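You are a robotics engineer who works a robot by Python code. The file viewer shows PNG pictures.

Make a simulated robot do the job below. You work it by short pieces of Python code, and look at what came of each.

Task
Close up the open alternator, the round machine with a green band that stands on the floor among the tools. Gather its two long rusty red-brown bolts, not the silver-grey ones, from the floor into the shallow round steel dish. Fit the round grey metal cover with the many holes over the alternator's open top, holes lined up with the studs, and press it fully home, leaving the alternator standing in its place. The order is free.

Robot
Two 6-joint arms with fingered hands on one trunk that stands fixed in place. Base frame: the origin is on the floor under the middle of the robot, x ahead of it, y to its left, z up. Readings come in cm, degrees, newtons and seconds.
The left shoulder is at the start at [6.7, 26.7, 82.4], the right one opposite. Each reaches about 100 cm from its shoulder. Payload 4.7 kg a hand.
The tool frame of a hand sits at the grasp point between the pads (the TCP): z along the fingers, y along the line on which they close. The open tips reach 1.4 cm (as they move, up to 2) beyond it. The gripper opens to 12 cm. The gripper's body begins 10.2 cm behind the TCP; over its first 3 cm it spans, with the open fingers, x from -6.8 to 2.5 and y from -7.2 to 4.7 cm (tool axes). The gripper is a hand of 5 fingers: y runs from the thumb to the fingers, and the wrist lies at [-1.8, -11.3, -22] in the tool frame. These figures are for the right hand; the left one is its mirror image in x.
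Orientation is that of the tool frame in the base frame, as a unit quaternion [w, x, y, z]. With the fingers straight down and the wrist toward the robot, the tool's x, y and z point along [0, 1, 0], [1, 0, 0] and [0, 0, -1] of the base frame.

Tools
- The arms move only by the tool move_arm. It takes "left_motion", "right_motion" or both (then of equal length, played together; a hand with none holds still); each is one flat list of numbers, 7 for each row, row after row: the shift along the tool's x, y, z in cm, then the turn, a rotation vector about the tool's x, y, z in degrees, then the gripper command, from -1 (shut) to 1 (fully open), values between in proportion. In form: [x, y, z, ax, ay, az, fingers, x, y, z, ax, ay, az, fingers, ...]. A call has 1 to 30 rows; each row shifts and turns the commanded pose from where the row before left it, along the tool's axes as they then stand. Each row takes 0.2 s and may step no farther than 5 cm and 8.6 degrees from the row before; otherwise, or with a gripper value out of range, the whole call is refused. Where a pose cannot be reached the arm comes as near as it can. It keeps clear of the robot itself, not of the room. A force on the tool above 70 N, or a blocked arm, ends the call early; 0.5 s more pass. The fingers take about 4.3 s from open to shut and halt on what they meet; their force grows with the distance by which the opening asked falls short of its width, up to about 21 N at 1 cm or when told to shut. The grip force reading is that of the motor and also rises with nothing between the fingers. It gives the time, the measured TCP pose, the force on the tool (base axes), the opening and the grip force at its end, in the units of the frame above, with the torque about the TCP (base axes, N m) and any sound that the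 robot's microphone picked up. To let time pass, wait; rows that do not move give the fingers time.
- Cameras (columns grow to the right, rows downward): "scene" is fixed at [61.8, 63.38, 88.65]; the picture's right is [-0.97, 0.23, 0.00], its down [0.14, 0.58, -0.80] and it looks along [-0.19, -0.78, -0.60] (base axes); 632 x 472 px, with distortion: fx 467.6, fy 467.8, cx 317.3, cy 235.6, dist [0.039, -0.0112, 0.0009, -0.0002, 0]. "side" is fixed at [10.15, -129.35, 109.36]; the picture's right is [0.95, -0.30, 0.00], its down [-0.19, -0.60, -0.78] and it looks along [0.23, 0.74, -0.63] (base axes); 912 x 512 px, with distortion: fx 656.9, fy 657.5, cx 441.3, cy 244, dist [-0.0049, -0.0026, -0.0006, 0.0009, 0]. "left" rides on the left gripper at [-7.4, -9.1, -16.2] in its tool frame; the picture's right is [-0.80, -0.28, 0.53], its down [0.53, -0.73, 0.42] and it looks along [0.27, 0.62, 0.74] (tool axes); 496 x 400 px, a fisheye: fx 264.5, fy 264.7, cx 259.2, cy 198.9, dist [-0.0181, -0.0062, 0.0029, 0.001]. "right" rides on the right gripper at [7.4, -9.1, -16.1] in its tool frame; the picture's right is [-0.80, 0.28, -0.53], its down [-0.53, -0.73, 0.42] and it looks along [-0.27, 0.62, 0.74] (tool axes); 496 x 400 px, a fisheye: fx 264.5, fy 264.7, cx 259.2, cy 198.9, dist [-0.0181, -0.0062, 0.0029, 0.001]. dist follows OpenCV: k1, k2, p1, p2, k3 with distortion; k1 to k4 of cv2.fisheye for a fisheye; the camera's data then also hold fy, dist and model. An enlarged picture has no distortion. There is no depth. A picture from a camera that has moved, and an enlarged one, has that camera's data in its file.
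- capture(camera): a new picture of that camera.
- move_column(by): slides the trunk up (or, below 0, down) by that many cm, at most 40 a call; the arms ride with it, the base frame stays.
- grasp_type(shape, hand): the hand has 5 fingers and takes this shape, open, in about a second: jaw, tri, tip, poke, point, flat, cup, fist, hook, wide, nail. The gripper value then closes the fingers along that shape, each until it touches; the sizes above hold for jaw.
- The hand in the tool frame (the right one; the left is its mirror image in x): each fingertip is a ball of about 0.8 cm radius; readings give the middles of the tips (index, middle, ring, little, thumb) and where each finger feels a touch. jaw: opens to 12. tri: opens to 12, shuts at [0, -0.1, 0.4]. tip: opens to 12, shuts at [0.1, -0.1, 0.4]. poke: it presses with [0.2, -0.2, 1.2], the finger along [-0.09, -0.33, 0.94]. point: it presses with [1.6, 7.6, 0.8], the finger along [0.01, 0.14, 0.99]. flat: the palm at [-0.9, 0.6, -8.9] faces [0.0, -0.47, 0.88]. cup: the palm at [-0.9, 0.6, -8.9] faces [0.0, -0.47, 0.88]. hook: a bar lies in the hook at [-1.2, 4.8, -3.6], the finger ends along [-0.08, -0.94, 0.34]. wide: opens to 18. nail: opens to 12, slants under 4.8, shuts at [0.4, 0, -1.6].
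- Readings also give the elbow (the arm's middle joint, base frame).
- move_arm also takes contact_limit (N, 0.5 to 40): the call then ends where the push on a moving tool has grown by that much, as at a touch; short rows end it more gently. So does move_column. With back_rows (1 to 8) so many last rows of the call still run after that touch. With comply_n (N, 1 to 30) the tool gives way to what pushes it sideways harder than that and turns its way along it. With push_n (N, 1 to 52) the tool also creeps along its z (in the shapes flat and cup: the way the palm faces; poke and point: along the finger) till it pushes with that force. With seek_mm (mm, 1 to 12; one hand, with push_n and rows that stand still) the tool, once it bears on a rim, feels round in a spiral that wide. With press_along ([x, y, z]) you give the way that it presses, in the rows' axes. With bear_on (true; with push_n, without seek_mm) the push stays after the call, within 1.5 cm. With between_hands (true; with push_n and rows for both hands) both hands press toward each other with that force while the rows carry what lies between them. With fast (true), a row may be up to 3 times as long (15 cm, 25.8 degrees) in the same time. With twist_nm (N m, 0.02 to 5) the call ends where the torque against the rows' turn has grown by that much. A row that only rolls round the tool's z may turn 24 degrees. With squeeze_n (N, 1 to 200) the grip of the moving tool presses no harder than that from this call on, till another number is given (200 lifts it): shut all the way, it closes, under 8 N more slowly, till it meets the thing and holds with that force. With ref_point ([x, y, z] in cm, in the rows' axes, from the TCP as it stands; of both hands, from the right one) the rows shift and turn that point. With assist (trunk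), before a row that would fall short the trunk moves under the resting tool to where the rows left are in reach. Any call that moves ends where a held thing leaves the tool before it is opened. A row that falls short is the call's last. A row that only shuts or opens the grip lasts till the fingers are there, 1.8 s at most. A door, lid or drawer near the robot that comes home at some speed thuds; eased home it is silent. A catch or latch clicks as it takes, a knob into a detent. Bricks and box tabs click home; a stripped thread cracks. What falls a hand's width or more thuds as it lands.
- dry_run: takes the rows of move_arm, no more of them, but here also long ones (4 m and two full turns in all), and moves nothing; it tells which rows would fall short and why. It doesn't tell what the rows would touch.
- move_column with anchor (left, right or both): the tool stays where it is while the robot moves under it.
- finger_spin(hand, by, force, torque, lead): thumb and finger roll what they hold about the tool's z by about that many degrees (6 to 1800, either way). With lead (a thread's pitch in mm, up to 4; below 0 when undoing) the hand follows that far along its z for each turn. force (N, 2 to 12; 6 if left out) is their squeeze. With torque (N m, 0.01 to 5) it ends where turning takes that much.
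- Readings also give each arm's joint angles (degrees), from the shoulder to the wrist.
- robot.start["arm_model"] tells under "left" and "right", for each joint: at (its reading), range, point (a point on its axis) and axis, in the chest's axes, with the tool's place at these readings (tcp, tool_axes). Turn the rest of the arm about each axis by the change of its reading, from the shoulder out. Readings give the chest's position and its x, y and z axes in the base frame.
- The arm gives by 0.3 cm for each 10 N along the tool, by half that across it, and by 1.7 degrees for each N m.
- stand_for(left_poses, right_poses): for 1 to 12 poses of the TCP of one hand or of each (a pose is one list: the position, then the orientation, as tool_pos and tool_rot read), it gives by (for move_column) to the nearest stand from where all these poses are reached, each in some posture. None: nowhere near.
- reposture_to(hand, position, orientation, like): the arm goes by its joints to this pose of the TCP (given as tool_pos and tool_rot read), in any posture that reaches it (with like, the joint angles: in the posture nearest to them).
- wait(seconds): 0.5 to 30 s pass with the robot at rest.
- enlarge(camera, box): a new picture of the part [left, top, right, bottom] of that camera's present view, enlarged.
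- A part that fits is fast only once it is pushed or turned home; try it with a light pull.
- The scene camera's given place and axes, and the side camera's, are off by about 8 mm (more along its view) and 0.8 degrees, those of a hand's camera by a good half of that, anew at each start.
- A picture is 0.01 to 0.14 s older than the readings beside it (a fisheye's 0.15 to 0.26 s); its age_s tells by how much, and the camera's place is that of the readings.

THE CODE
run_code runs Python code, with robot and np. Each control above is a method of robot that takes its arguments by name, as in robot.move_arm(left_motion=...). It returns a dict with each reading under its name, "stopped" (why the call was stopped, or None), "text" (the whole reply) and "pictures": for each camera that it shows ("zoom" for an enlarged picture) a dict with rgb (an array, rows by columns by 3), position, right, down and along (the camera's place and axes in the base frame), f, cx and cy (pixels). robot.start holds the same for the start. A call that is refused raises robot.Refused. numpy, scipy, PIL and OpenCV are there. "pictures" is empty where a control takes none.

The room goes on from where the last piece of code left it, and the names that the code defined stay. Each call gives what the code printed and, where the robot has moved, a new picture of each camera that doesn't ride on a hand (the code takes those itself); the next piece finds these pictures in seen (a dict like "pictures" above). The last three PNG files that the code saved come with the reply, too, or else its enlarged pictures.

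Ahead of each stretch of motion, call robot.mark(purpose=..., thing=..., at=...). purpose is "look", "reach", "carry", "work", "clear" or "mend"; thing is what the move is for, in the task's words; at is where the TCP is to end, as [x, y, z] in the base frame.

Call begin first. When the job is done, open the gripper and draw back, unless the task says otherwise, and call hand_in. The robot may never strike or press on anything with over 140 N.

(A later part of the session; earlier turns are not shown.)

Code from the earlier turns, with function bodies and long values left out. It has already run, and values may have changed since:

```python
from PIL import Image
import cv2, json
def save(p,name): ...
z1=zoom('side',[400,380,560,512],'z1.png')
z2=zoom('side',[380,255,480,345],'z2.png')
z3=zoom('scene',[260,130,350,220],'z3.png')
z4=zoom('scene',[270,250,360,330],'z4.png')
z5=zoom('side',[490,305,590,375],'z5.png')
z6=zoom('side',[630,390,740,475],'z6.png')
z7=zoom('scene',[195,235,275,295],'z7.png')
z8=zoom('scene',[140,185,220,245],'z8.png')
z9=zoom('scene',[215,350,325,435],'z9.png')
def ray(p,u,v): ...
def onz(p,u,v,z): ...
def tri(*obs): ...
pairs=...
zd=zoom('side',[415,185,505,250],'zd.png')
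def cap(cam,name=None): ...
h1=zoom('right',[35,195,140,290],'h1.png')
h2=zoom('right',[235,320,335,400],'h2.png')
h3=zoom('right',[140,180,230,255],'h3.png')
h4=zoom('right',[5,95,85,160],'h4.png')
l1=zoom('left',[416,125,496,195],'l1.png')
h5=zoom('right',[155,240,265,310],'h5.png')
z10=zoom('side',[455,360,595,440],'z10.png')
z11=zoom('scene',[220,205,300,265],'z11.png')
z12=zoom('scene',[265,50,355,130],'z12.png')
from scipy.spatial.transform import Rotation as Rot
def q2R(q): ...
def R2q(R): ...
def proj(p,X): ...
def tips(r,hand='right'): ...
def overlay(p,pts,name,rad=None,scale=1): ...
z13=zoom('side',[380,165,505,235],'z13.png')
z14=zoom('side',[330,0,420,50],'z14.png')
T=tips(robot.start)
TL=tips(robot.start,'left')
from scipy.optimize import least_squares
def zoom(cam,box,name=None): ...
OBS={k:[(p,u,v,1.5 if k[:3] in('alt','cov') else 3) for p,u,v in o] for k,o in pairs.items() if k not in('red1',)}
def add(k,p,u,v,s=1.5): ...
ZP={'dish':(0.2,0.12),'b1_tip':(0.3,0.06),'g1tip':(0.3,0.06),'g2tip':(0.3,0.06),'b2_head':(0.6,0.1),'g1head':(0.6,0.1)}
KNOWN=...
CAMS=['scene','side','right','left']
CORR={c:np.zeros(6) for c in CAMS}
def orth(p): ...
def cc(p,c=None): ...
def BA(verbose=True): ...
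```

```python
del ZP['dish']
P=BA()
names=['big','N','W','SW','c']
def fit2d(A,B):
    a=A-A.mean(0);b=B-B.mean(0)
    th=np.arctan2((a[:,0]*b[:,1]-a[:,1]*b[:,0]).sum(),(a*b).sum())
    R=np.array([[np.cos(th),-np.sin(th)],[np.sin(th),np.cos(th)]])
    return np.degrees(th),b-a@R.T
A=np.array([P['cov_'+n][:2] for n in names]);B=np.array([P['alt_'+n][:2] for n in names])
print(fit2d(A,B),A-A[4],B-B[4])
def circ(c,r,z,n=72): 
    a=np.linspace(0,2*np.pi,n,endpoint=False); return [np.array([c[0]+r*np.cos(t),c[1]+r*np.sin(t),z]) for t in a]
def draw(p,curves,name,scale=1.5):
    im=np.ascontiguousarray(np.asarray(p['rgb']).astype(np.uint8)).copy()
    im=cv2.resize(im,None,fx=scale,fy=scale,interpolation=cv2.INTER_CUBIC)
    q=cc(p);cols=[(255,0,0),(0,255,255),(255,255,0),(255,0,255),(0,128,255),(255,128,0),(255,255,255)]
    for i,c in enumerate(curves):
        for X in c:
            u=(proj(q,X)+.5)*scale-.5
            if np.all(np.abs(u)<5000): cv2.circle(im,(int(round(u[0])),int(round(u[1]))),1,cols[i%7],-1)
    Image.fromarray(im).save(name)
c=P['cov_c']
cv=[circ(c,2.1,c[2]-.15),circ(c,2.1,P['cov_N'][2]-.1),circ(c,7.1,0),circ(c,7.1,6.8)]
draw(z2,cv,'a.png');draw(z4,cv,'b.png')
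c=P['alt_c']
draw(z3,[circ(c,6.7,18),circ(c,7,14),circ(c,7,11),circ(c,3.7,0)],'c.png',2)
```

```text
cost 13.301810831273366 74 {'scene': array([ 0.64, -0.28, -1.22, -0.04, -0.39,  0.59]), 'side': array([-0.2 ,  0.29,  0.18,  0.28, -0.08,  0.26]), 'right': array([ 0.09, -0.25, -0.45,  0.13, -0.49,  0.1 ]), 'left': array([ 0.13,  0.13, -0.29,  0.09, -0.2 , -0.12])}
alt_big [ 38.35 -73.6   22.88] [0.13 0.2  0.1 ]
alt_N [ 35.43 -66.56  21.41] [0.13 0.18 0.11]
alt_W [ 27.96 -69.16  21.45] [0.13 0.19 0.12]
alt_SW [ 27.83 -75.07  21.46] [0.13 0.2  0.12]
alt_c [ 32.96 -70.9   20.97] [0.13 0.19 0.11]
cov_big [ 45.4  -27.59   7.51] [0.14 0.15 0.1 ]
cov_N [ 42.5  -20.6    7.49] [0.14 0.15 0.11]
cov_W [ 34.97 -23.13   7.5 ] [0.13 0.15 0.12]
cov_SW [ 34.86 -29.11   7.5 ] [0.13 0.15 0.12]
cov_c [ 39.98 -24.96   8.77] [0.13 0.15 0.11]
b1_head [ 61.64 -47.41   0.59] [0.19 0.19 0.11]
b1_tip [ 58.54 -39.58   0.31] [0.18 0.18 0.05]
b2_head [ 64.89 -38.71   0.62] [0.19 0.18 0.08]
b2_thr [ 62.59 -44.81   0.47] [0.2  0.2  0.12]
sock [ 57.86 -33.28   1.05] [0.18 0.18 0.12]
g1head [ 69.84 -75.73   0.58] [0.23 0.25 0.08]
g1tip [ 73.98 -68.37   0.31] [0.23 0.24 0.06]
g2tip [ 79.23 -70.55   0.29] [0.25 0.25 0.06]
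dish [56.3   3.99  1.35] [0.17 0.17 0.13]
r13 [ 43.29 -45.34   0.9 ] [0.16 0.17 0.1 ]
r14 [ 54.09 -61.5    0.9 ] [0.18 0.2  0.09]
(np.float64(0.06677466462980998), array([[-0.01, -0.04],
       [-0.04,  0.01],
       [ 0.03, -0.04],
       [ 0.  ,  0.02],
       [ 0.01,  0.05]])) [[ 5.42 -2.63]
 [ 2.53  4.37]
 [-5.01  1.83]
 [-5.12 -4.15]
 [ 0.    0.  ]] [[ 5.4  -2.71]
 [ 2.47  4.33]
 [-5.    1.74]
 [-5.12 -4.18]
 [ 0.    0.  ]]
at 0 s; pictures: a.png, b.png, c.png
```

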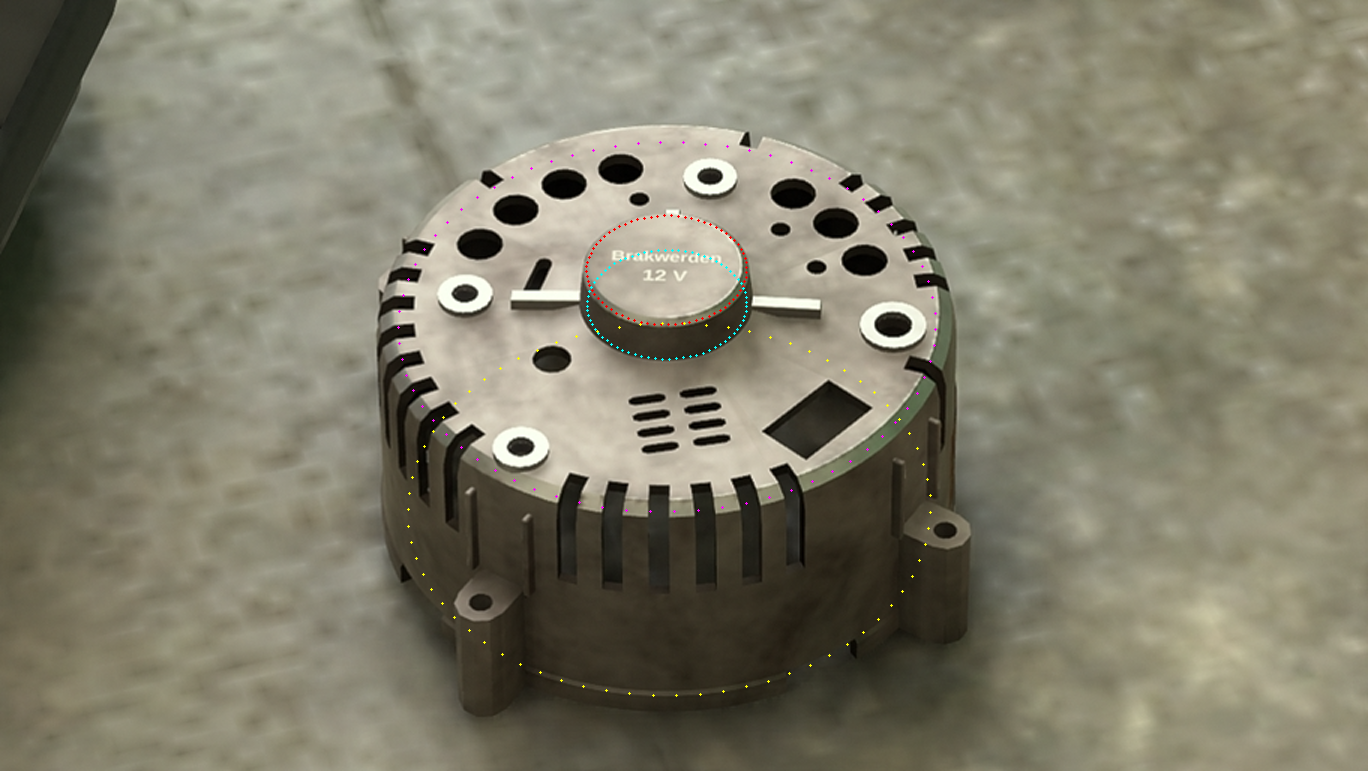

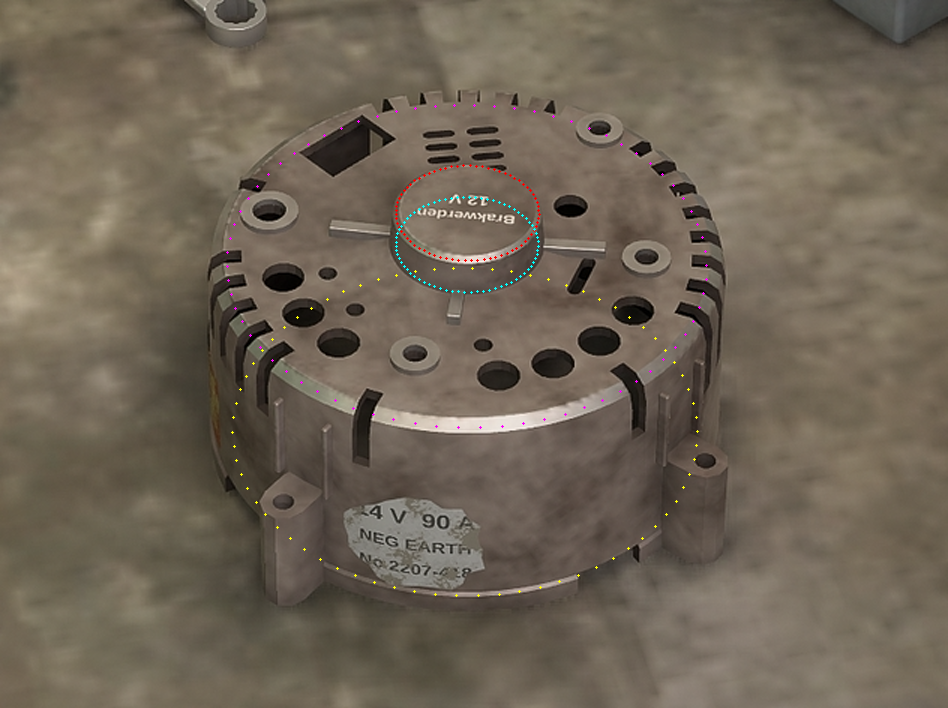

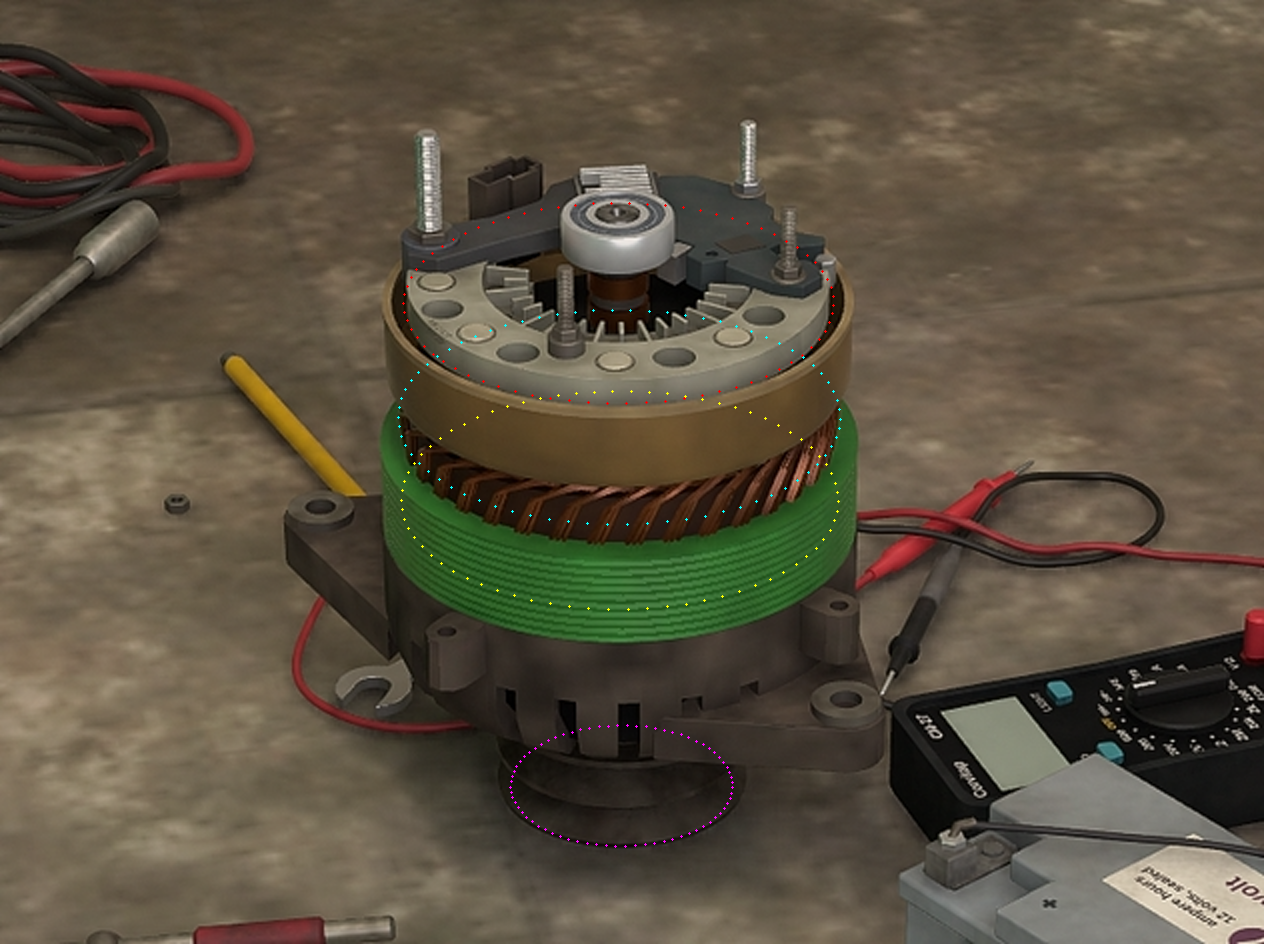

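```python
c=P['cov_c']
for p,u,v in [(z2,320,401),(z2,630,353),(z4,189,334),(z4,470,307),(h1,313,334),(h1,442,192),(h1,132,235)]:
    X=onz(cc(p),u,v,3.3);d=X-c;print(X,np.hypot(d[0],d[1]),np.degrees(np.arctan2(d[1],d[0])))
print(tri((cc(z2),320,401),(cc(h1),313,334)))
def fitcirc(obs,x0):
    def res(x):
        r=[]
        for p,pts in obs:
            q=cc(p)
            for u,v in pts:
                X=onz(q,u,v,x[2]); r.append(np.hypot(X[0]-x[0],X[1]-x[1])-x[3])
        return r
    s=least_squares(res,x0);return s.x,np.abs(s.fun).max()
print('dish rim',fitcirc([(z9,[(113,250),(320,62),(512,220),(300,405)]),(zd,[(202,250),(420,113),(420,379)]),(l1,[(85,265),(265,155),(436,250),(235,365)])],[56,4,4,7]))
def Ryaw(psi):
    a=np.radians(psi); return np.array([[-np.sin(a),np.cos(a),0],[np.cos(a),np.sin(a),0],[0,0,-1.]]).T
def pose(p,psi): return [float(x) for x in list(p)+R2q(Ryaw(psi))]
for psi in (0,-20,-35,-50):
    r=robot.stand_for(right_poses=[pose([63.6,-42.1,-1],-20.7),pose([60.3,-44.1,-1],21.6),pose([56.3,4,.5],20),pose([40,-25,3.5],psi),pose([33,-71,17],psi),pose([33,-71,30],psi)])
    print(psi,r['text'])
```

```text
[ 33.38 -30.14   3.3 ] 8.389676241833213 -141.88701999405964
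[ 45.71 -31.23   3.3 ] 8.490093193473335 -47.53592020883187
[ 46.57 -19.74   3.3 ] 8.414555566659748 38.37884984144114
[ 34.25 -18.66   3.3 ] 8.517199326483098 132.2535118421339
[ 33.32 -30.49   3.3 ] 8.646010579027392 -140.3077171127784
[ 45.67 -31.6    3.3 ] 8.746608964172905 -49.359246925369085
[ 34.43 -18.14   3.3 ] 8.79741810465301 129.12821182891904
(array([ 33.28, -30.53,   3.71]), array([0., 0.]))
dish rim (array([56.31,  4.02,  4.28,  7.45]), np.float64(0.08561801057576268))
0 by: None
-20 by: None
-35 by: None
-50 by: None
at 0 s; pictures: scene, side
```

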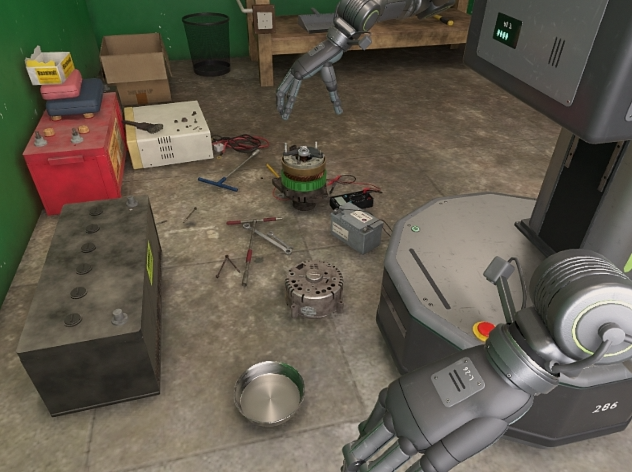

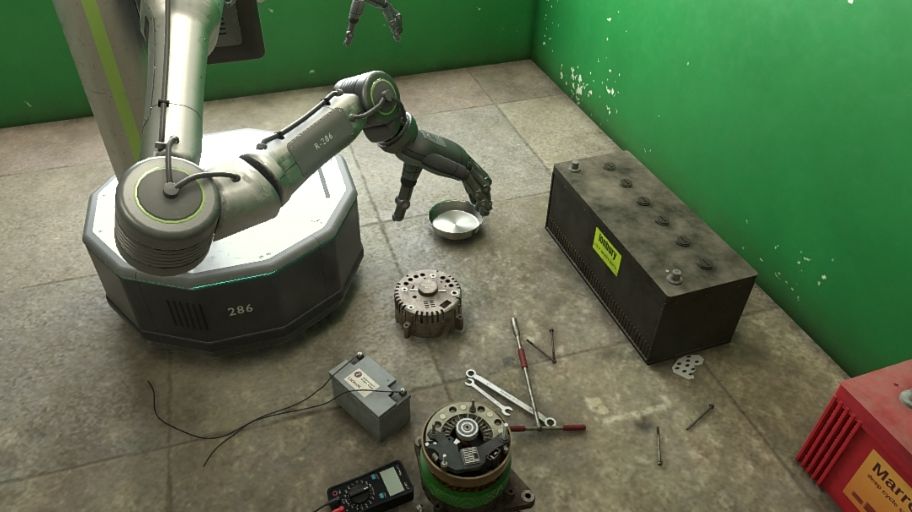

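```python
def sf(*ps): return robot.stand_for(right_poses=list(ps))['text']
for z in (-1,0,1,2):
    print(z,'b2',sf(pose([63.6,-42.1,z],-20.7)),'b1',sf(pose([60.3,-44.1,z],21.6)),'dish',sf(pose([56.3,4,z+1.5],20)))
for psi in (15,0,-20,-35,-50,-80):
    print(psi,'cov',sf(pose([40,-25,3.5],psi)),'alt',sf(pose([33,-71,17],psi)),sf(pose([33,-71,30],psi)))
```

```text
-1 b2 by: -30.0 b1 by: -30.0 dish by: None
0 b2 by: -30.0 b1 by: -30.0 dish by: None
1 b2 by: -30.0 b1 by: -30.0 dish by: None
2 b2 by: -30.0 b1 by: -30.0 dish by: None
15 cov by: 0.0 alt by: -20.0 by: 0.0
0 cov by: 10.0 alt by: -10.0 by: 0.0
-20 cov by: 10.0 alt by: -10.0 by: 0.0
-35 cov by: 10.0 alt by: 0.0 by: 0.0
-50 cov by: None alt by: 0.0 by: 0.0
-80 cov by: None alt by: 0.0 by: 0.0
at 0 s; pictures: scene, side
```

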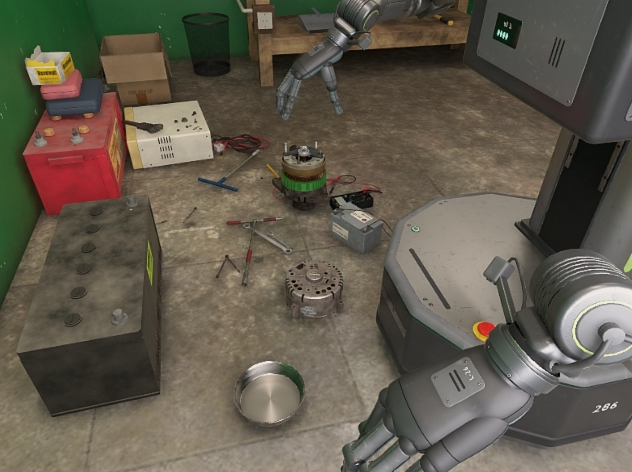

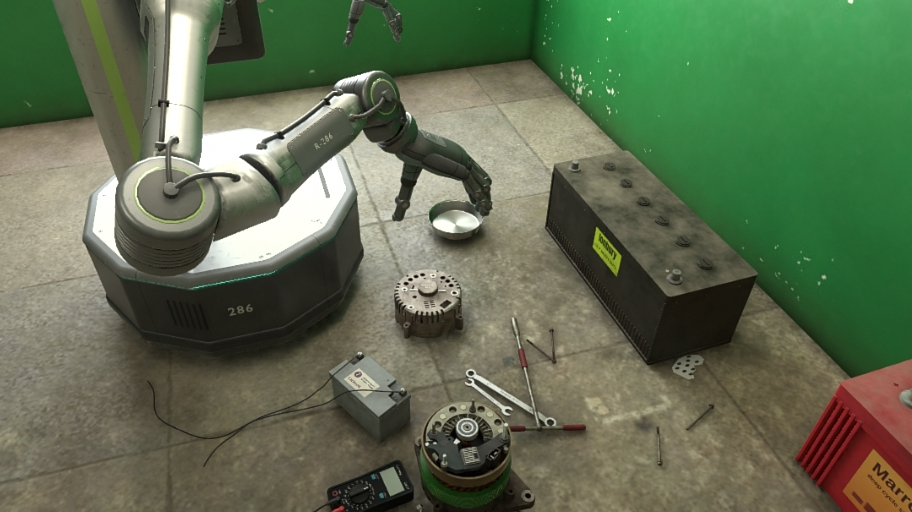

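```python
AM=robot.start['arm_model']
def fk(q,hand='right',cz=82.31):
    m=AM[hand];R=np.eye(3);t=np.zeros(3);pts=[]
    for i in range(7):
        ax=np.array(m['axis'][i]);p=np.array(m['point'][i])
        pts.append(R@p+t)
        if np.linalg.norm(ax)<.5: continue
        Ri=Rot.from_rotvec(ax/np.linalg.norm(ax)*np.radians(q[i]-m['at'][i])).as_matrix()
        t=t+R@(p-Ri@p);R=R@Ri
    off=np.array([.22,.02,cz])
    return R@np.array(m['tcp'])+t+off,R@np.array(m['tool_axes']).T,np.array(pts)+off
def ik(p,R,cz,q0=None,hand='right'):
    m=AM[hand];idx=[0,1,3,4,5,6];q0=np.array(m['at'] if q0 is None else q0,float)
    rg=np.array(m['range'])[idx]
    def full(x): q=np.zeros(7);q[idx]=x;return q
    def res(x):
        a,b,_=fk(full(x),hand,cz);return np.r_[a-p,20*Rot.from_matrix(b@R.T).as_rotvec()]
    s=least_squares(res,np.clip(q0[idx],rg[:,0]+.1,rg[:,1]-.1),bounds=(rg[:,0],rg[:,1]))
    return full(s.x),np.linalg.norm(s.fun)
for nm,p,psi in [('b2',[63.6,-42.1,-1],-20.7),('b1',[60.3,-44.1,-1],21.6),('dish',[56.3,4,1],20),('dish',[56.3,4,1],45),('dish',[56.3,4,1],70),('cov',[40,-25,3.5],0),('cov',[40,-25,3.5],15),('alt',[33,-71,17],0),('alt',[33,-71,17],15)]:
    for dz in (0,-10,-20,-30):
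        q,e=ik(np.array(p),Ryaw(psi),82.3+dz);pts=fk(q,cz=82.3+dz)[2]
        print(nm,psi,dz,q.round(0),round(e,2),pts[3],pts[5])
for psi in (30,45,60,75,90):
    print(psi,[sf(pose([56.3,4,z],psi)) for z in (0.5,8)])
```

```text
b2 -20.7 0 [ 31.  13.   0.  10. -27.  -6.  53.] 1.33 [ 32.74 -33.81  48.3 ] [ 51.39 -39.39  21.94]
b2 -20.7 -10 [ 15.  15.   0.  57.  -1. -38.  26.] 0.0 [ 22.18 -36.8   33.45] [ 52.36 -39.76  21.03]
b2 -20.7 -20 [ 12.  18.   0.  79.   3. -57.  25.] 0.0 [ 19.68 -39.01  23.24] [ 52.36 -39.76  21.03]
b2 -20.7 -30 [ 13.  22.   0.  95.   6. -74.  26.] 0.0 [ 20.33 -41.75  14.43] [ 52.36 -39.76  21.03]
b1 21.6 0 [ 28.  19.   0.  10.  92. -25. -99.] 2.26 [ 31.26 -38.72  48.67] [ 48.84 -48.05  22.64]
b1 21.6 -10 [ 15.  23.   0.  51.  55. -41. -51.] 0.0 [ 21.84 -42.88  35.44] [ 50.41 -49.94  21.02]
b1 21.6 -20 [ 10.  28.   0.  75.  46. -54. -32.] 0.0 [ 18.22 -46.19  25.84] [ 50.41 -49.94  21.02]
b1 21.6 -30 [ 10.  34.   0.  91.  46. -65. -20.] 0.0 [ 17.78 -49.99  18.01] [ 50.41 -49.94  21.02]
dish 20 0 [ 25. -17.   0.  24. -34. -14.  20.] 0.0 [ 25.96 -12.67  46.23] [46.25 -1.56 23.03]
dish 20 -10 [ 10. -23.   0.  64. -16. -39. -11.] 0.0 [16.51 -9.77 34.07] [46.25 -1.56 23.03]
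dish 20 -20 [ 10. -23.   0.  82.  -6. -59. -19.] 2.73 [16.44 -9.63 24.11] [48.81 -4.91 22.37]
dish 20 -30 [ 14. -23.   0.  95.  -4. -79. -18.] 4.4 [18.96 -9.4  14.87] [50.73 -6.89 22.47]
dish 45 0 [ 33. -13.   0.  12.  41. -15. -68.] 0.0 [ 31.15 -14.58  48.5 ] [49.54 -5.28 23.02]
dish 45 -10 [ 14. -18.   0.  62.   9. -47. -45.] 0.0 [ 19.5  -13.01  33.58] [49.54 -5.29 23.02]
dish 45 -20 [ 11. -22.   0.  82.   3. -65. -44.] 0.0 [ 17.14 -10.05  24.09] [49.54 -5.29 23.02]
dish 45 -30 [ 15. -23.   0.  95.   4. -82. -40.] 1.29 [19.18 -9.37 14.95] [50.91 -6.78 22.71]
dish 70 0 [ 36. -11.   0.  10.  51. -29. -97.] 1.72 [ 33.27 -15.64  49.63] [52.18 -7.35 24.19]
dish 70 -10 [ 22. -14.   0.  53.  24. -58. -71.] 0.0 [ 24.58 -15.49  34.65] [54.09 -7.27 23.02]
dish 70 -20 [ 18. -17.   0.  75.  18. -76. -64.] 0.0 [ 21.95 -13.49  24.23] [54.09 -7.27 23.02]
dish 70 -30 [ 20. -19.   0.  90.  14. -91. -58.] 0.0 [ 22.58 -11.59  15.17] [54.09 -7.27 23.02]
cov 0 0 [-15.  -2.   0.  83.   3. -32.  -7.] 0.0 [ -0.55 -24.73  40.23] [ 28.65 -26.79  25.53]
cov 0 -10 [-19.  -4.   0. 104.   2. -49.  -9.] 0.0 [ -3.47 -23.24  30.93] [ 28.65 -26.79  25.53]
cov 0 -20 [-19.  -5.   0. 122.   1. -67.  -9.] 0.0 [ -3.5  -22.39  21.01] [ 28.65 -26.79  25.53]
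cov 0 -30 [-14.  -5.   0. 137.   0. -87.  -7.] 0.0 [ -0.1  -23.05  10.27] [ 28.65 -26.79  25.53]
cov 15 0 [-13.   1.   0.  82.  22. -36. -32.] 0.0 [  0.23 -27.37  40.07] [ 29.5  -29.66  25.52]
cov 15 -10 [-18.   1.   0. 103.  16. -52. -26.] 0.0 [ -2.73 -26.76  30.62] [ 29.5  -29.66  25.52]
cov 15 -20 [-18.   1.   0. 121.  14. -69. -20.] 0.0 [ -2.79 -27.08  20.64] [ 29.5  -29.66  25.52]
cov 15 -30 [-13.   4.   0. 136.  14. -88. -13.] 0.0 [  0.61 -29.2   10.09] [ 29.5  -29.66  25.53]
alt 0 0 [-20.  51.   0.  71.  88. -29. -45.] 0.0 [ -2.62 -59.47  56.55] [ 21.65 -72.78  39.02]
alt 0 -10 [-29.  64.   0.  88.  83. -26. -24.] 0.0 [ -5.28 -64.17  55.57] [ 21.65 -72.78  39.02]
alt 0 -20 [-41.  82.   0.  99.  88. -15. -10.] 0.0 [ -3.6  -68.13  59.37] [ 21.65 -72.79  39.03]
alt 0 -30 [-63. 110.   0.  97.  51.  16.  51.] 3.53 [  8.54 -67.56  64.33] [ 23.2  -75.41  36.1 ]
alt 15 0 [-16.  52.   0.  64. 103. -39. -71.] 0.0 [ -0.34 -60.04  56.57] [ 22.5  -75.66  39.02]
alt 15 -10 [-26.  64.   0.  81. 104. -35. -56.] 0.0 [ -3.68 -64.47  55.23] [ 22.5  -75.66  39.02]
alt 15 -20 [-38.  81.   0.  93. 120. -25. -54.] 0.0 [ -3.03 -68.15  58.14] [ 22.5  -75.66  39.02]
alt 15 -30 [-50. 102.   0.  92. 164. -25. -80.] 3.0 [  4.59 -68.48  60.98] [ 25.66 -77.65  37.62]
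30 ['by: None', 'by: None']
45 ['by: None', 'by: None']
60 ['by: None', 'by: None']
75 ['by: None', 'by: None']
90 ['by: None', 'by: None']
at 0 s; pictures: scene, side
```

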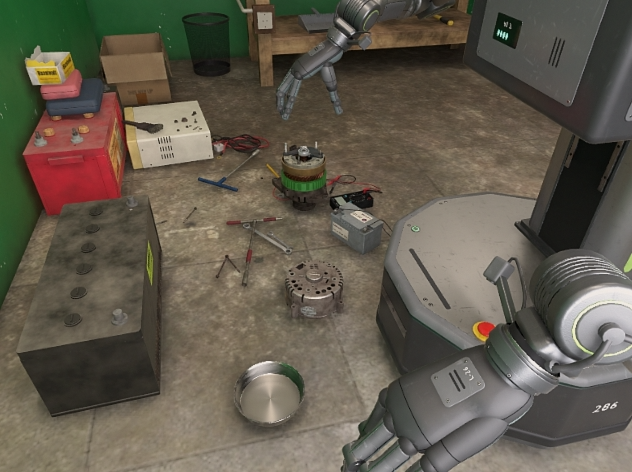

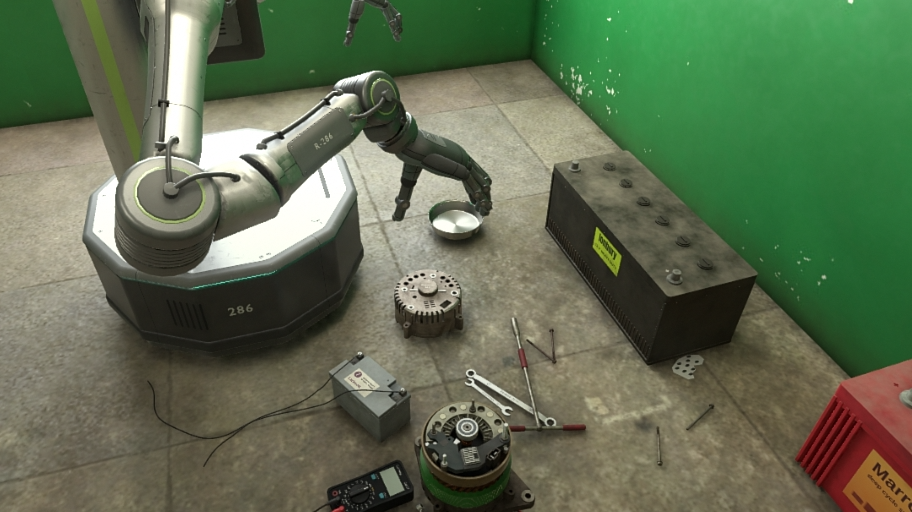

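```python
LAST=dict(robot.start)
def cur(hand='right'): return np.array(LAST[hand+'_tool_pos'],float),q2R(LAST[hand+'_tool_rot'])
def rows_from(poses,gs,start=None,hand='right'):
    p,R=cur(hand) if start is None else start;out=[]
    for (p2,R2),g in zip(poses,gs):
        out+=list(R.T@(np.array(p2)-p))+list(np.degrees(Rot.from_matrix(R.T@R2).as_rotvec()))+[g]
        p,R=np.array(p2,float),R2
    return [float(x) for x in out]
def dry(poses,hand='right'):
    r=robot.dry_run(**{hand+'_motion':rows_from(poses,[1]*len(poses),hand=hand)});return r['text']
for nm,p,psi in [('b2',[63.6,-42.1,-1],-20.7),('b1',[60.3,-44.1,-1],21.6),('dish',[56.3,4,1],20),('dish',[56.3,4,1],45),('dish',[56.3,4,8],45),('dish',[56.3,2,1],45),('cov',[40,-25,3.5],0),('cov',[40,-25,3.5],15),('alt',[33,-71,17],0),('alt',[33,-71,17],15)]:
    print(nm,psi,dry([(np.array(p)+[0,0,12],Ryaw(psi)),(np.array(p),Ryaw(psi))]),'\n')
```

```text
b2 -20.7 right hand would fall short: row 2 (row 2: the arm is stretched; short by 1.5 cm and 0.0 degrees; the last pose is in reach with the trunk moved by -10.0 cm; with assist the robot looks for a place from which the rows are in reach)
right fingertips at the last pose, as now bent (base frame): [[70.1, -43.8, -1.3], [69.4, -45.7, -1.4], [68.8, -47.6, -0.9], [68.0, -49.2, 1.3], [57.1, -39.6, -1.2]] 

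b1 21.6 right hand would fall short: row 2 (row 2: the arm is stretched; short by 3.1 cm and 0.0 degrees; the last pose is in reach with the trunk moved by -15.0 cm; with assist the robot looks for a place from which the rows are in reach)
right fingertips at the last pose, as now bent (base frame): [[66.3, -40.9, -1.3], [67.0, -42.8, -1.4], [67.9, -44.6, -0.9], [68.3, -46.3, 1.3], [53.8, -46.6, -1.2]] 

dish 20 right hand would fall short: row 1, 2 (row 1: the arm would meet the robot's body; short by 30.1 cm and 10.0 degrees; no clear posture reaches the last pose from here; with assist the robot looks for a place from which the rows are in reach)
right fingertips at the last pose, as now bent (base frame): [[62.4, 7.0, 0.7], [63.1, 5.2, 0.6], [63.9, 3.3, 1.1], [64.3, 1.5, 3.3], [49.8, 1.7, 0.8]] 

dish 45 right hand would fall short: row 1, 2 (row 1: the arm would meet the robot's body; short by 24.6 cm and 18.0 degrees; no clear posture reaches the last pose from here; with assist the robot looks for a place from which the rows are in reach)
right fingertips at the last pose, as now bent (base frame): [[60.6, 9.4, 0.7], [62.0, 7.9, 0.6], [63.5, 6.6, 1.1], [64.6, 5.2, 3.3], [51.4, -0.8, 0.8]] 

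dish 45 right hand would fall short: row 1, 2 (row 1: the arm would meet the robot's body; short by 23.6 cm and 19.0 degrees; no clear posture reaches the last pose from here; with assist the robot looks for a place from which the rows are in reach)
right fingertips at the last pose, as now bent (base frame): [[60.6, 9.4, 7.7], [62.0, 7.9, 7.6], [63.5, 6.6, 8.1], [64.6, 5.2, 10.3], [51.4, -0.8, 7.8]] 

dish 45 right hand would fall short: row 1, 2 (row 1: the arm would meet the robot's body; short by 21.5 cm and 16.0 degrees; no clear posture reaches the last pose from here; with assist the robot looks for a place from which the rows are in reach)
right fingertips at the last pose, as now bent (base frame): [[60.6, 7.4, 0.7], [62.0, 5.9, 0.6], [63.5, 4.6, 1.1], [64.6, 3.2, 3.3], [51.4, -2.8, 0.8]] 

cov 0 right hand would fall short: row 2 (row 2: the arm would meet the robot's body; short by 0.4 cm and 0.0 degrees; the last pose is in reach with the trunk moved by 5.0 cm; with assist the robot looks for a place from which the rows are in reach)
right fingertips at the last pose, as now bent (base frame): [[46.7, -24.2, 3.2], [46.7, -26.2, 3.1], [46.8, -28.2, 3.6], [46.6, -30.0, 5.8], [33.0, -24.9, 3.3]] 

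cov 15 every row is in reach
right fingertips at the last pose, as now bent (base frame): [[46.3, -22.5, 3.2], [46.8, -24.4, 3.1], [47.5, -26.4, 3.6], [47.7, -28.1, 5.8], [33.3, -26.7, 3.3]] 

alt 0 every row is in reach
right fingertips at the last pose, as now bent (base frame): [[39.7, -70.2, 16.7], [39.7, -72.2, 16.6], [39.8, -74.2, 17.1], [39.6, -76.0, 19.3], [26.0, -70.9, 16.8]] 

alt 15 every row is in reach
right fingertips at the last pose, as now bent (base frame): [[39.3, -68.5, 16.7], [39.8, -70.4, 16.6], [40.5, -72.3, 17.1], [40.7, -74.1, 19.3], [26.3, -72.7, 16.8]]
at 0 s; pictures: scene, side
```

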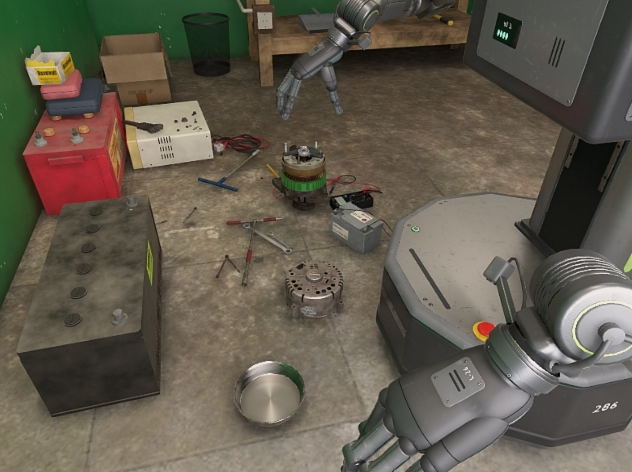

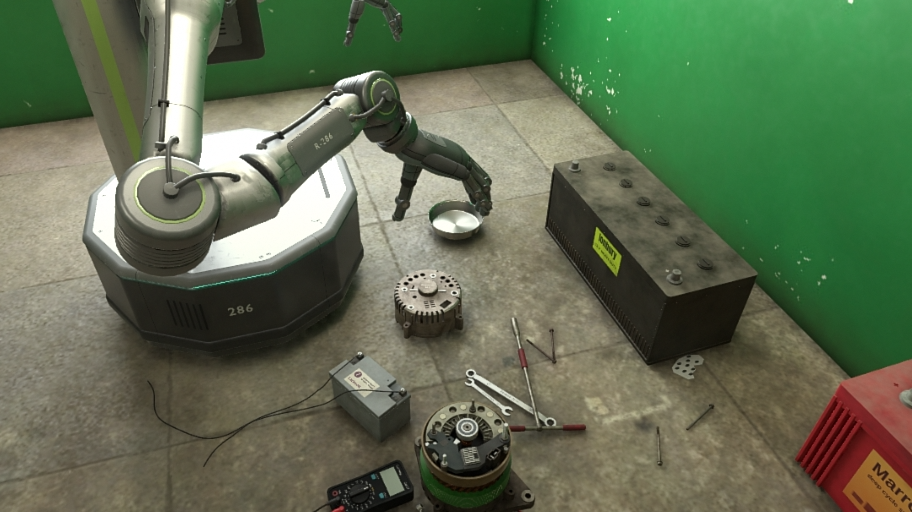

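```python
def Ryt(psi,tilt): return Ryaw(psi)@Rot.from_rotvec([np.radians(-tilt),0,0]).as_matrix()
print(Ryt(90,30)[:,2])
def poseR(p,R): return [float(x) for x in list(p)+R2q(R)]
import time
t0=time.time()
for tilt in (10,20,30,40):
    for psi in (60,75,90,105):
        out=[]
        for p in ([56.3,4,3],[56.3,2,3]):
            q,e=ik(np.array(p),Ryt(psi,tilt),82.3-15)
            out.append((sf(poseR(p,Ryt(psi,tilt))),q.round(0),round(e,1)))
        print(tilt,psi,*out)
print(time.time()-t0)
```

```text
[ 0.    0.5  -0.87]
10 60 ('by: None', array([ 12., -15.,   0.,  75.,  27., -61., -65.]), np.float64(0.0)) ('by: None', array([ 12., -13.,   0.,  76.,  29., -62., -65.]), np.float64(0.0))
10 75 ('by: None', array([ 18., -12.,   0.,  68.,  35., -69., -76.]), np.float64(0.0)) ('by: None', array([ 17., -10.,   0.,  69.,  36., -70., -76.]), np.float64(0.0))
10 90 ('by: None', array([ 25., -10.,   0.,  59.,  40., -76., -87.]), np.float64(0.0)) ('by: None', array([ 24.,  -8.,   0.,  60.,  41., -78., -88.]), np.float64(0.0))
10 105 ('by: None', array([  33.,   -8.,    0.,   46.,   43.,  -82., -100.]), np.float64(0.0)) ('by: None', array([  31.,   -7.,    0.,   48.,   44.,  -84., -100.]), np.float64(0.0))
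20 60 ('by: None', array([ 10., -13.,   0.,  73.,  42., -56., -74.]), np.float64(0.0)) ('by: None', array([  9., -11.,   0.,  75.,  44., -57., -74.]), np.float64(0.0))
20 75 ('by: None', array([ 17.,  -9.,   0.,  65.,  49., -66., -84.]), np.float64(0.0)) ('by: -10.0', array([ 16.,  -7.,   0.,  66.,  51., -67., -84.]), np.float64(0.0))
20 90 ('by: None', array([ 25.,  -7.,   0.,  54.,  54., -74., -95.]), np.float64(0.0)) ('by: None', array([ 24.,  -5.,   0.,  55.,  56., -76., -95.]), np.float64(0.0))
20 105 ('by: None', array([  36.,   -5.,    0.,   36.,   57.,  -81., -108.]), np.float64(0.0)) ('by: -20.0', array([  34.,   -4.,    0.,   38.,   57.,  -82., -108.]), np.float64(0.0))
30 60 ('by: None', array([  9., -10.,   0.,  69.,  60., -52., -87.]), np.float64(0.0)) ('by: None', array([  8.,  -8.,   0.,  70.,  62., -53., -87.]), np.float64(0.0))
30 75 ('by: None', array([ 17.,  -6.,   0.,  60.,  66., -64., -95.]), np.float64(0.0)) ('by: None', array([ 16.,  -5.,   0.,  61.,  67., -65., -95.]), np.float64(0.0))
30 90 ('by: None', array([  27.,   -4.,    0.,   45.,   69.,  -74., -105.]), np.float64(0.0)) ('by: None', array([  26.,   -2.,    0.,   46.,   70.,  -75., -105.]), np.float64(0.0))
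30 105 ('by: None', array([  45.,   -3.,    0.,   10.,   73.,  -78., -126.]), np.float64(0.3)) ('by: None', array([  45.,   -1.,    0.,   10.,   74.,  -80., -127.]), np.float64(0.1))
40 60 ('by: None', array([   9.,   -8.,    0.,   62.,   80.,  -52., -104.]), np.float64(0.0)) ('by: None', array([   9.,   -6.,    0.,   63.,   81.,  -53., -103.]), np.float64(0.0))
40 75 ('by: None', array([  18.,   -4.,    0.,   51.,   82.,  -64., -108.]), np.float64(0.0)) ('by: None', array([  18.,   -2.,    0.,   51.,   83.,  -65., -108.]), np.float64(0.0))
40 90 ('by: None', array([  32.,   -2.,    0.,   28.,   85.,  -75., -120.]), np.float64(0.0)) ('by: None', array([  31.,   -0.,    0.,   30.,   85.,  -77., -119.]), np.float64(0.0))
40 105 ('by: None', array([  43.,   -2.,    0.,   10.,   81.,  -81., -130.]), np.float64(2.0)) ('by: -30.0', array([  43.,   -0.,    0.,   10.,   81.,  -83., -130.]), np.float64(1.9))
1.839000940322876
at 0 s; pictures: scene, side
```

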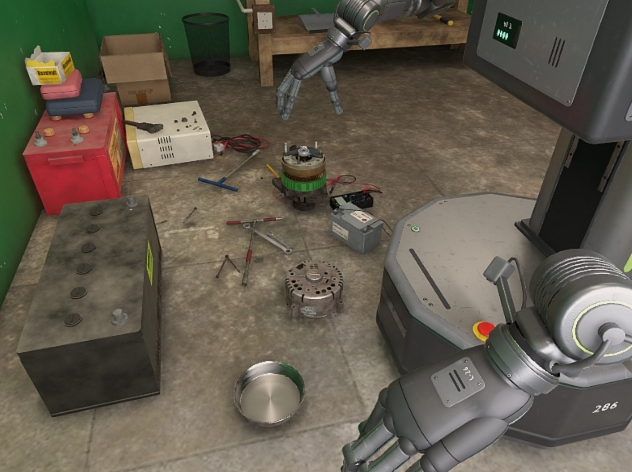

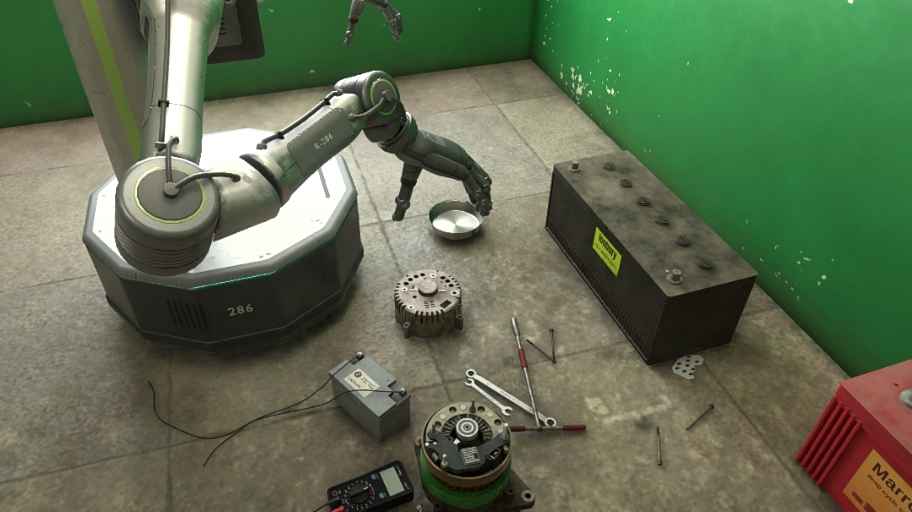

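```python
import re
def short(t):
    if t.startswith('every'): return 'OK'
    m=re.search(r'short: (row [\d, ]+) \(row \d+: ([^;]*); short by ([\d.]+)',t)
    return f"{m.group(1)}|{m.group(2)[-12:]}|{m.group(3)}" if m else t[:80]
for dz in (12,16):
  for tilt in (0,15,25,35):
    for psi in (60,75,90,105):
        out=[]
        for p in ([56.3,5,2],[56.3,2.5,2]):
            p=np.array(p)+[0,0,dz];R=Ryt(psi,tilt)
            q,e=ik(p,R,82.3)
            out.append((short(dry([(p+[0,-20,8],R),(p+[0,0,8],R),(p,R)])),q[[0,1,3]].round(0)))
        print(dz,tilt,psi,*out)
```

```text
12 0 60 ("row 2, 3|robot's body|11.4", array([ 17., -17.,  64.])) ("row 2, 3|robot's body|8.8", array([ 16., -15.,  66.]))
12 0 75 ("row 2, 3|robot's body|9.4", array([ 22., -15.,  58.])) ("row 2, 3|robot's body|6.9", array([ 21., -13.,  60.]))
12 0 90 ("row 2, 3|robot's body|6.7", array([ 28., -13.,  50.])) ("row 2, 3|robot's body|4.2", array([ 27., -11.,  52.]))
12 0 105 ("row 2, 3|robot's body|3.6", array([ 35., -12.,  38.])) ("row 2, 3|robot's body|1.3", array([ 33., -10.,  42.]))
12 15 60 ("row 2, 3|robot's body|7.2", array([ 13., -13.,  65.])) ("row 2, 3|robot's body|4.7", array([ 12., -11.,  67.]))
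12 15 75 ("row 2, 3|robot's body|4.5", array([ 20., -10.,  56.])) ("row 2, 3|robot's body|1.9", array([19., -8., 58.]))
12 15 90 ("row 2|robot's body|0.4", array([28., -8., 44.])) ('OK', array([27., -6., 46.]))
12 15 105 ('OK', array([43., -7., 17.])) ('OK', array([39., -5., 24.]))
12 25 60 ("row 2, 3|robot's body|4.6", array([ 12., -11.,  61.])) ("row 2, 3|robot's body|2.1", array([11., -9., 63.]))
12 25 75 ("row 2, 3|robot's body|1.2", array([20., -7., 51.])) ('OK', array([19., -5., 53.]))
12 25 90 ('OK', array([31., -5., 33.])) ('OK', array([29., -3., 36.]))
12 25 105 ('row 3|is stretched|2.9', array([44., -5., 10.])) ('row 3|is stretched|2.2', array([44., -3., 10.]))
12 35 60 ("row 2, 3|robot's body|2.4", array([12., -9., 54.])) ('OK', array([11., -7., 56.]))
12 35 75 ('OK', array([22., -5., 41.])) ('OK', array([21., -3., 42.]))
12 35 90 ('row 3|is stretched|0.8', array([39., -3., 10.])) ('row 3|is stretched|0.4', array([39., -1., 10.]))
12 35 105 ('row 3|is stretched|6.5', array([42., -3., 10.])) ('row 3|is stretched|6.1', array([42., -1., 10.]))
16 0 60 ("row 2, 3|robot's body|11.9", array([ 16., -19.,  72.])) ("row 2, 3|robot's body|9.3", array([ 15., -16.,  75.]))
16 0 75 ("row 2, 3|robot's body|9.7", array([ 21., -16.,  67.])) ("row 2, 3|robot's body|7.3", array([ 20., -14.,  69.]))
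16 0 90 ("row 2, 3|robot's body|7.1", array([ 26., -14.,  60.])) ("row 2, 3|robot's body|4.5", array([ 25., -12.,  62.]))
16 0 105 ("row 2, 3|robot's body|4.4", array([ 32., -13.,  51.])) ("row 2, 3|robot's body|1.9", array([ 30., -11.,  54.]))
16 15 60 ("row 2, 3|robot's body|7.8", array([ 11., -15.,  74.])) ("row 2, 3|robot's body|5.3", array([ 10., -13.,  75.]))
16 15 75 ("row 2, 3|robot's body|5.0", array([ 18., -11.,  66.])) ("row 2, 3|robot's body|2.4", array([17., -9., 68.]))
16 15 90 ("row 2, 3|robot's body|1.3", array([25., -9., 56.])) ('OK', array([24., -7., 58.]))
16 15 105 ('OK', array([34., -7., 41.])) ('OK', array([33., -6., 44.]))
16 25 60 ("row 2, 3|robot's body|5.4", array([  9., -12.,  71.])) ("row 2, 3|robot's body|2.8", array([  9., -10.,  73.]))
16 25 75 ("row 2, 3|robot's body|1.8", array([17., -8., 62.])) ('OK', array([16., -6., 64.]))
16 25 90 ('OK', array([26., -6., 49.])) ('OK', array([25., -4., 51.]))
16 25 105 ('OK', array([40., -4., 25.])) ('OK', array([38., -3., 29.]))
16 35 60 ("row 2, 3|robot's body|3.2", array([  9., -10.,  66.])) ("row 2|robot's body|0.6", array([ 8., -8., 67.]))
16 35 75 ('OK', array([17., -6., 55.])) ('OK', array([17., -4., 56.]))
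16 35 90 ('OK', array([29., -3., 37.])) ('OK', array([28., -2., 39.]))
16 35 105 ('row 3|is stretched|2.6', array([44., -3., 10.])) ('row 3|is stretched|2.1', array([44., -1., 10.]))
at 0 s; pictures: scene, side
```

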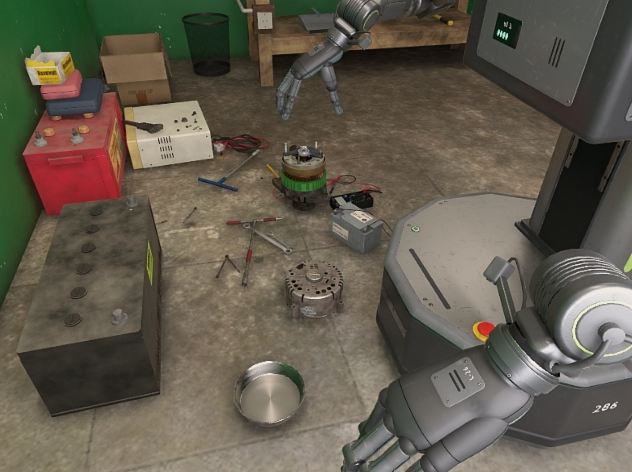

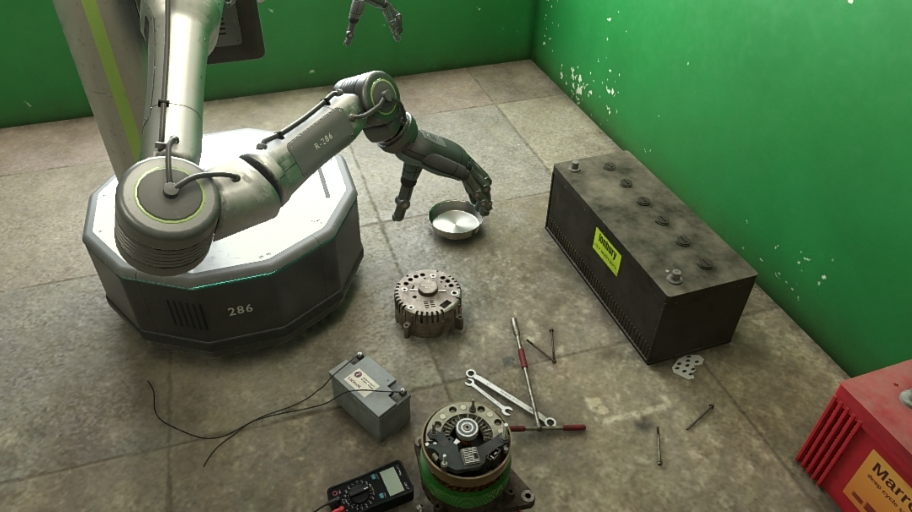

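```python
from scipy.interpolate import PchipInterpolator
c=P['cov_c']
for p,u,v in [(z2,342,198),(z2,547,203),(z4,303,211),(z4,221,151),(z4,403,164)]:
    X=onz(cc(p),u,v,7.6);d=X-c;print(np.hypot(d[0],d[1]).round(2),np.degrees(np.arctan2(d[1],d[0])).round(1))
def path(wps,vmax=4.0,wmax=7.5,ramp=3,start=None,hand='right'):
    p0,R0=cur(hand) if start is None else start
    ps=np.array([p0]+[np.array(w[0],float) for w in wps]);Rs=[R0]+[w[1] for w in wps]
    rv=np.array([np.degrees(Rot.from_matrix(R0.T@R).as_rotvec()) for R in Rs])
    seg=np.maximum(np.linalg.norm(np.diff(ps,axis=0),axis=1)/vmax,np.linalg.norm(np.diff(rv,axis=0),axis=1)/wmax)+1e-6
    s=np.r_[0,np.cumsum(seg)]
    f=PchipInterpolator(s,np.c_[ps,rv]);ss=np.linspace(0,s[-1],600);Y=f(ss)
    d=np.maximum(np.linalg.norm(np.diff(Y[:,:3],axis=0),axis=1)/vmax,np.linalg.norm(np.diff(Y[:,3:],axis=0),axis=1)/wmax)
    L=np.r_[0,np.cumsum(d)]
    n=1
    while True:
        w=np.array([min(1,(i+1)/ramp,(n-i)/ramp) for i in range(n)])
        if w.sum()>=L[-1]: break
        n+=1
    u=np.cumsum(w)/w.sum()*L[-1];Z=f(np.interp(u,L,ss))
    return [(z[:3],R0@Rot.from_rotvec(np.radians(z[3:])).as_matrix()) for z in Z]
def G(w): return float(np.clip(w/6-1,-1,1))
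def upd(r,show=True):
    LAST.update({k:v for k,v in r.items() if k!='pictures'})
    if show: print('\n'.join(l for l in r['text'].split('\n') if not l.startswith(('left_','chest axes'))),'| stopped:',r['stopped'])
    return r
def go(poses,g,show=True,**kw):
    gs=g if hasattr(g,'__len__') else [g]*len(poses)
    return upd(robot.move_arm(right_motion=rows_from(poses,gs),**kw),show)
YC=27
pre=path([([c[0],c[1]+.25,20],Ryaw(YC)),([c[0],c[1]+.25,13],Ryaw(YC))])
print(len(pre),dry(pre))
a=P['alt_c']
print(dry([(np.array(p),Ryaw(YC)) for p in ([c[0],c[1],13],[c[0],c[1],8.3],[c[0],c[1],20],[37,-42,34],[a[0],a[1],34],[a[0],a[1],20])]))
```

```text
4.04 162.6
4.07 -20.9
3.41 71.1
4.03 -19.8
4.08 162.5
13 every row is in reach
right fingertips at the last pose, as now bent (base frame): [[45.7, -20.9, 12.7], [46.6, -22.7, 12.6], [47.6, -24.5, 13.1], [48.2, -26.2, 15.3], [33.8, -27.8, 12.8]]
every row is in reach
right fingertips at the last pose, as now bent (base frame): [[38.6, -67.1, 19.7], [39.5, -68.9, 19.6], [40.5, -70.6, 20.1], [41.2, -72.3, 22.3], [26.7, -74.0, 19.8]]
at 0 s; pictures: scene, side
```

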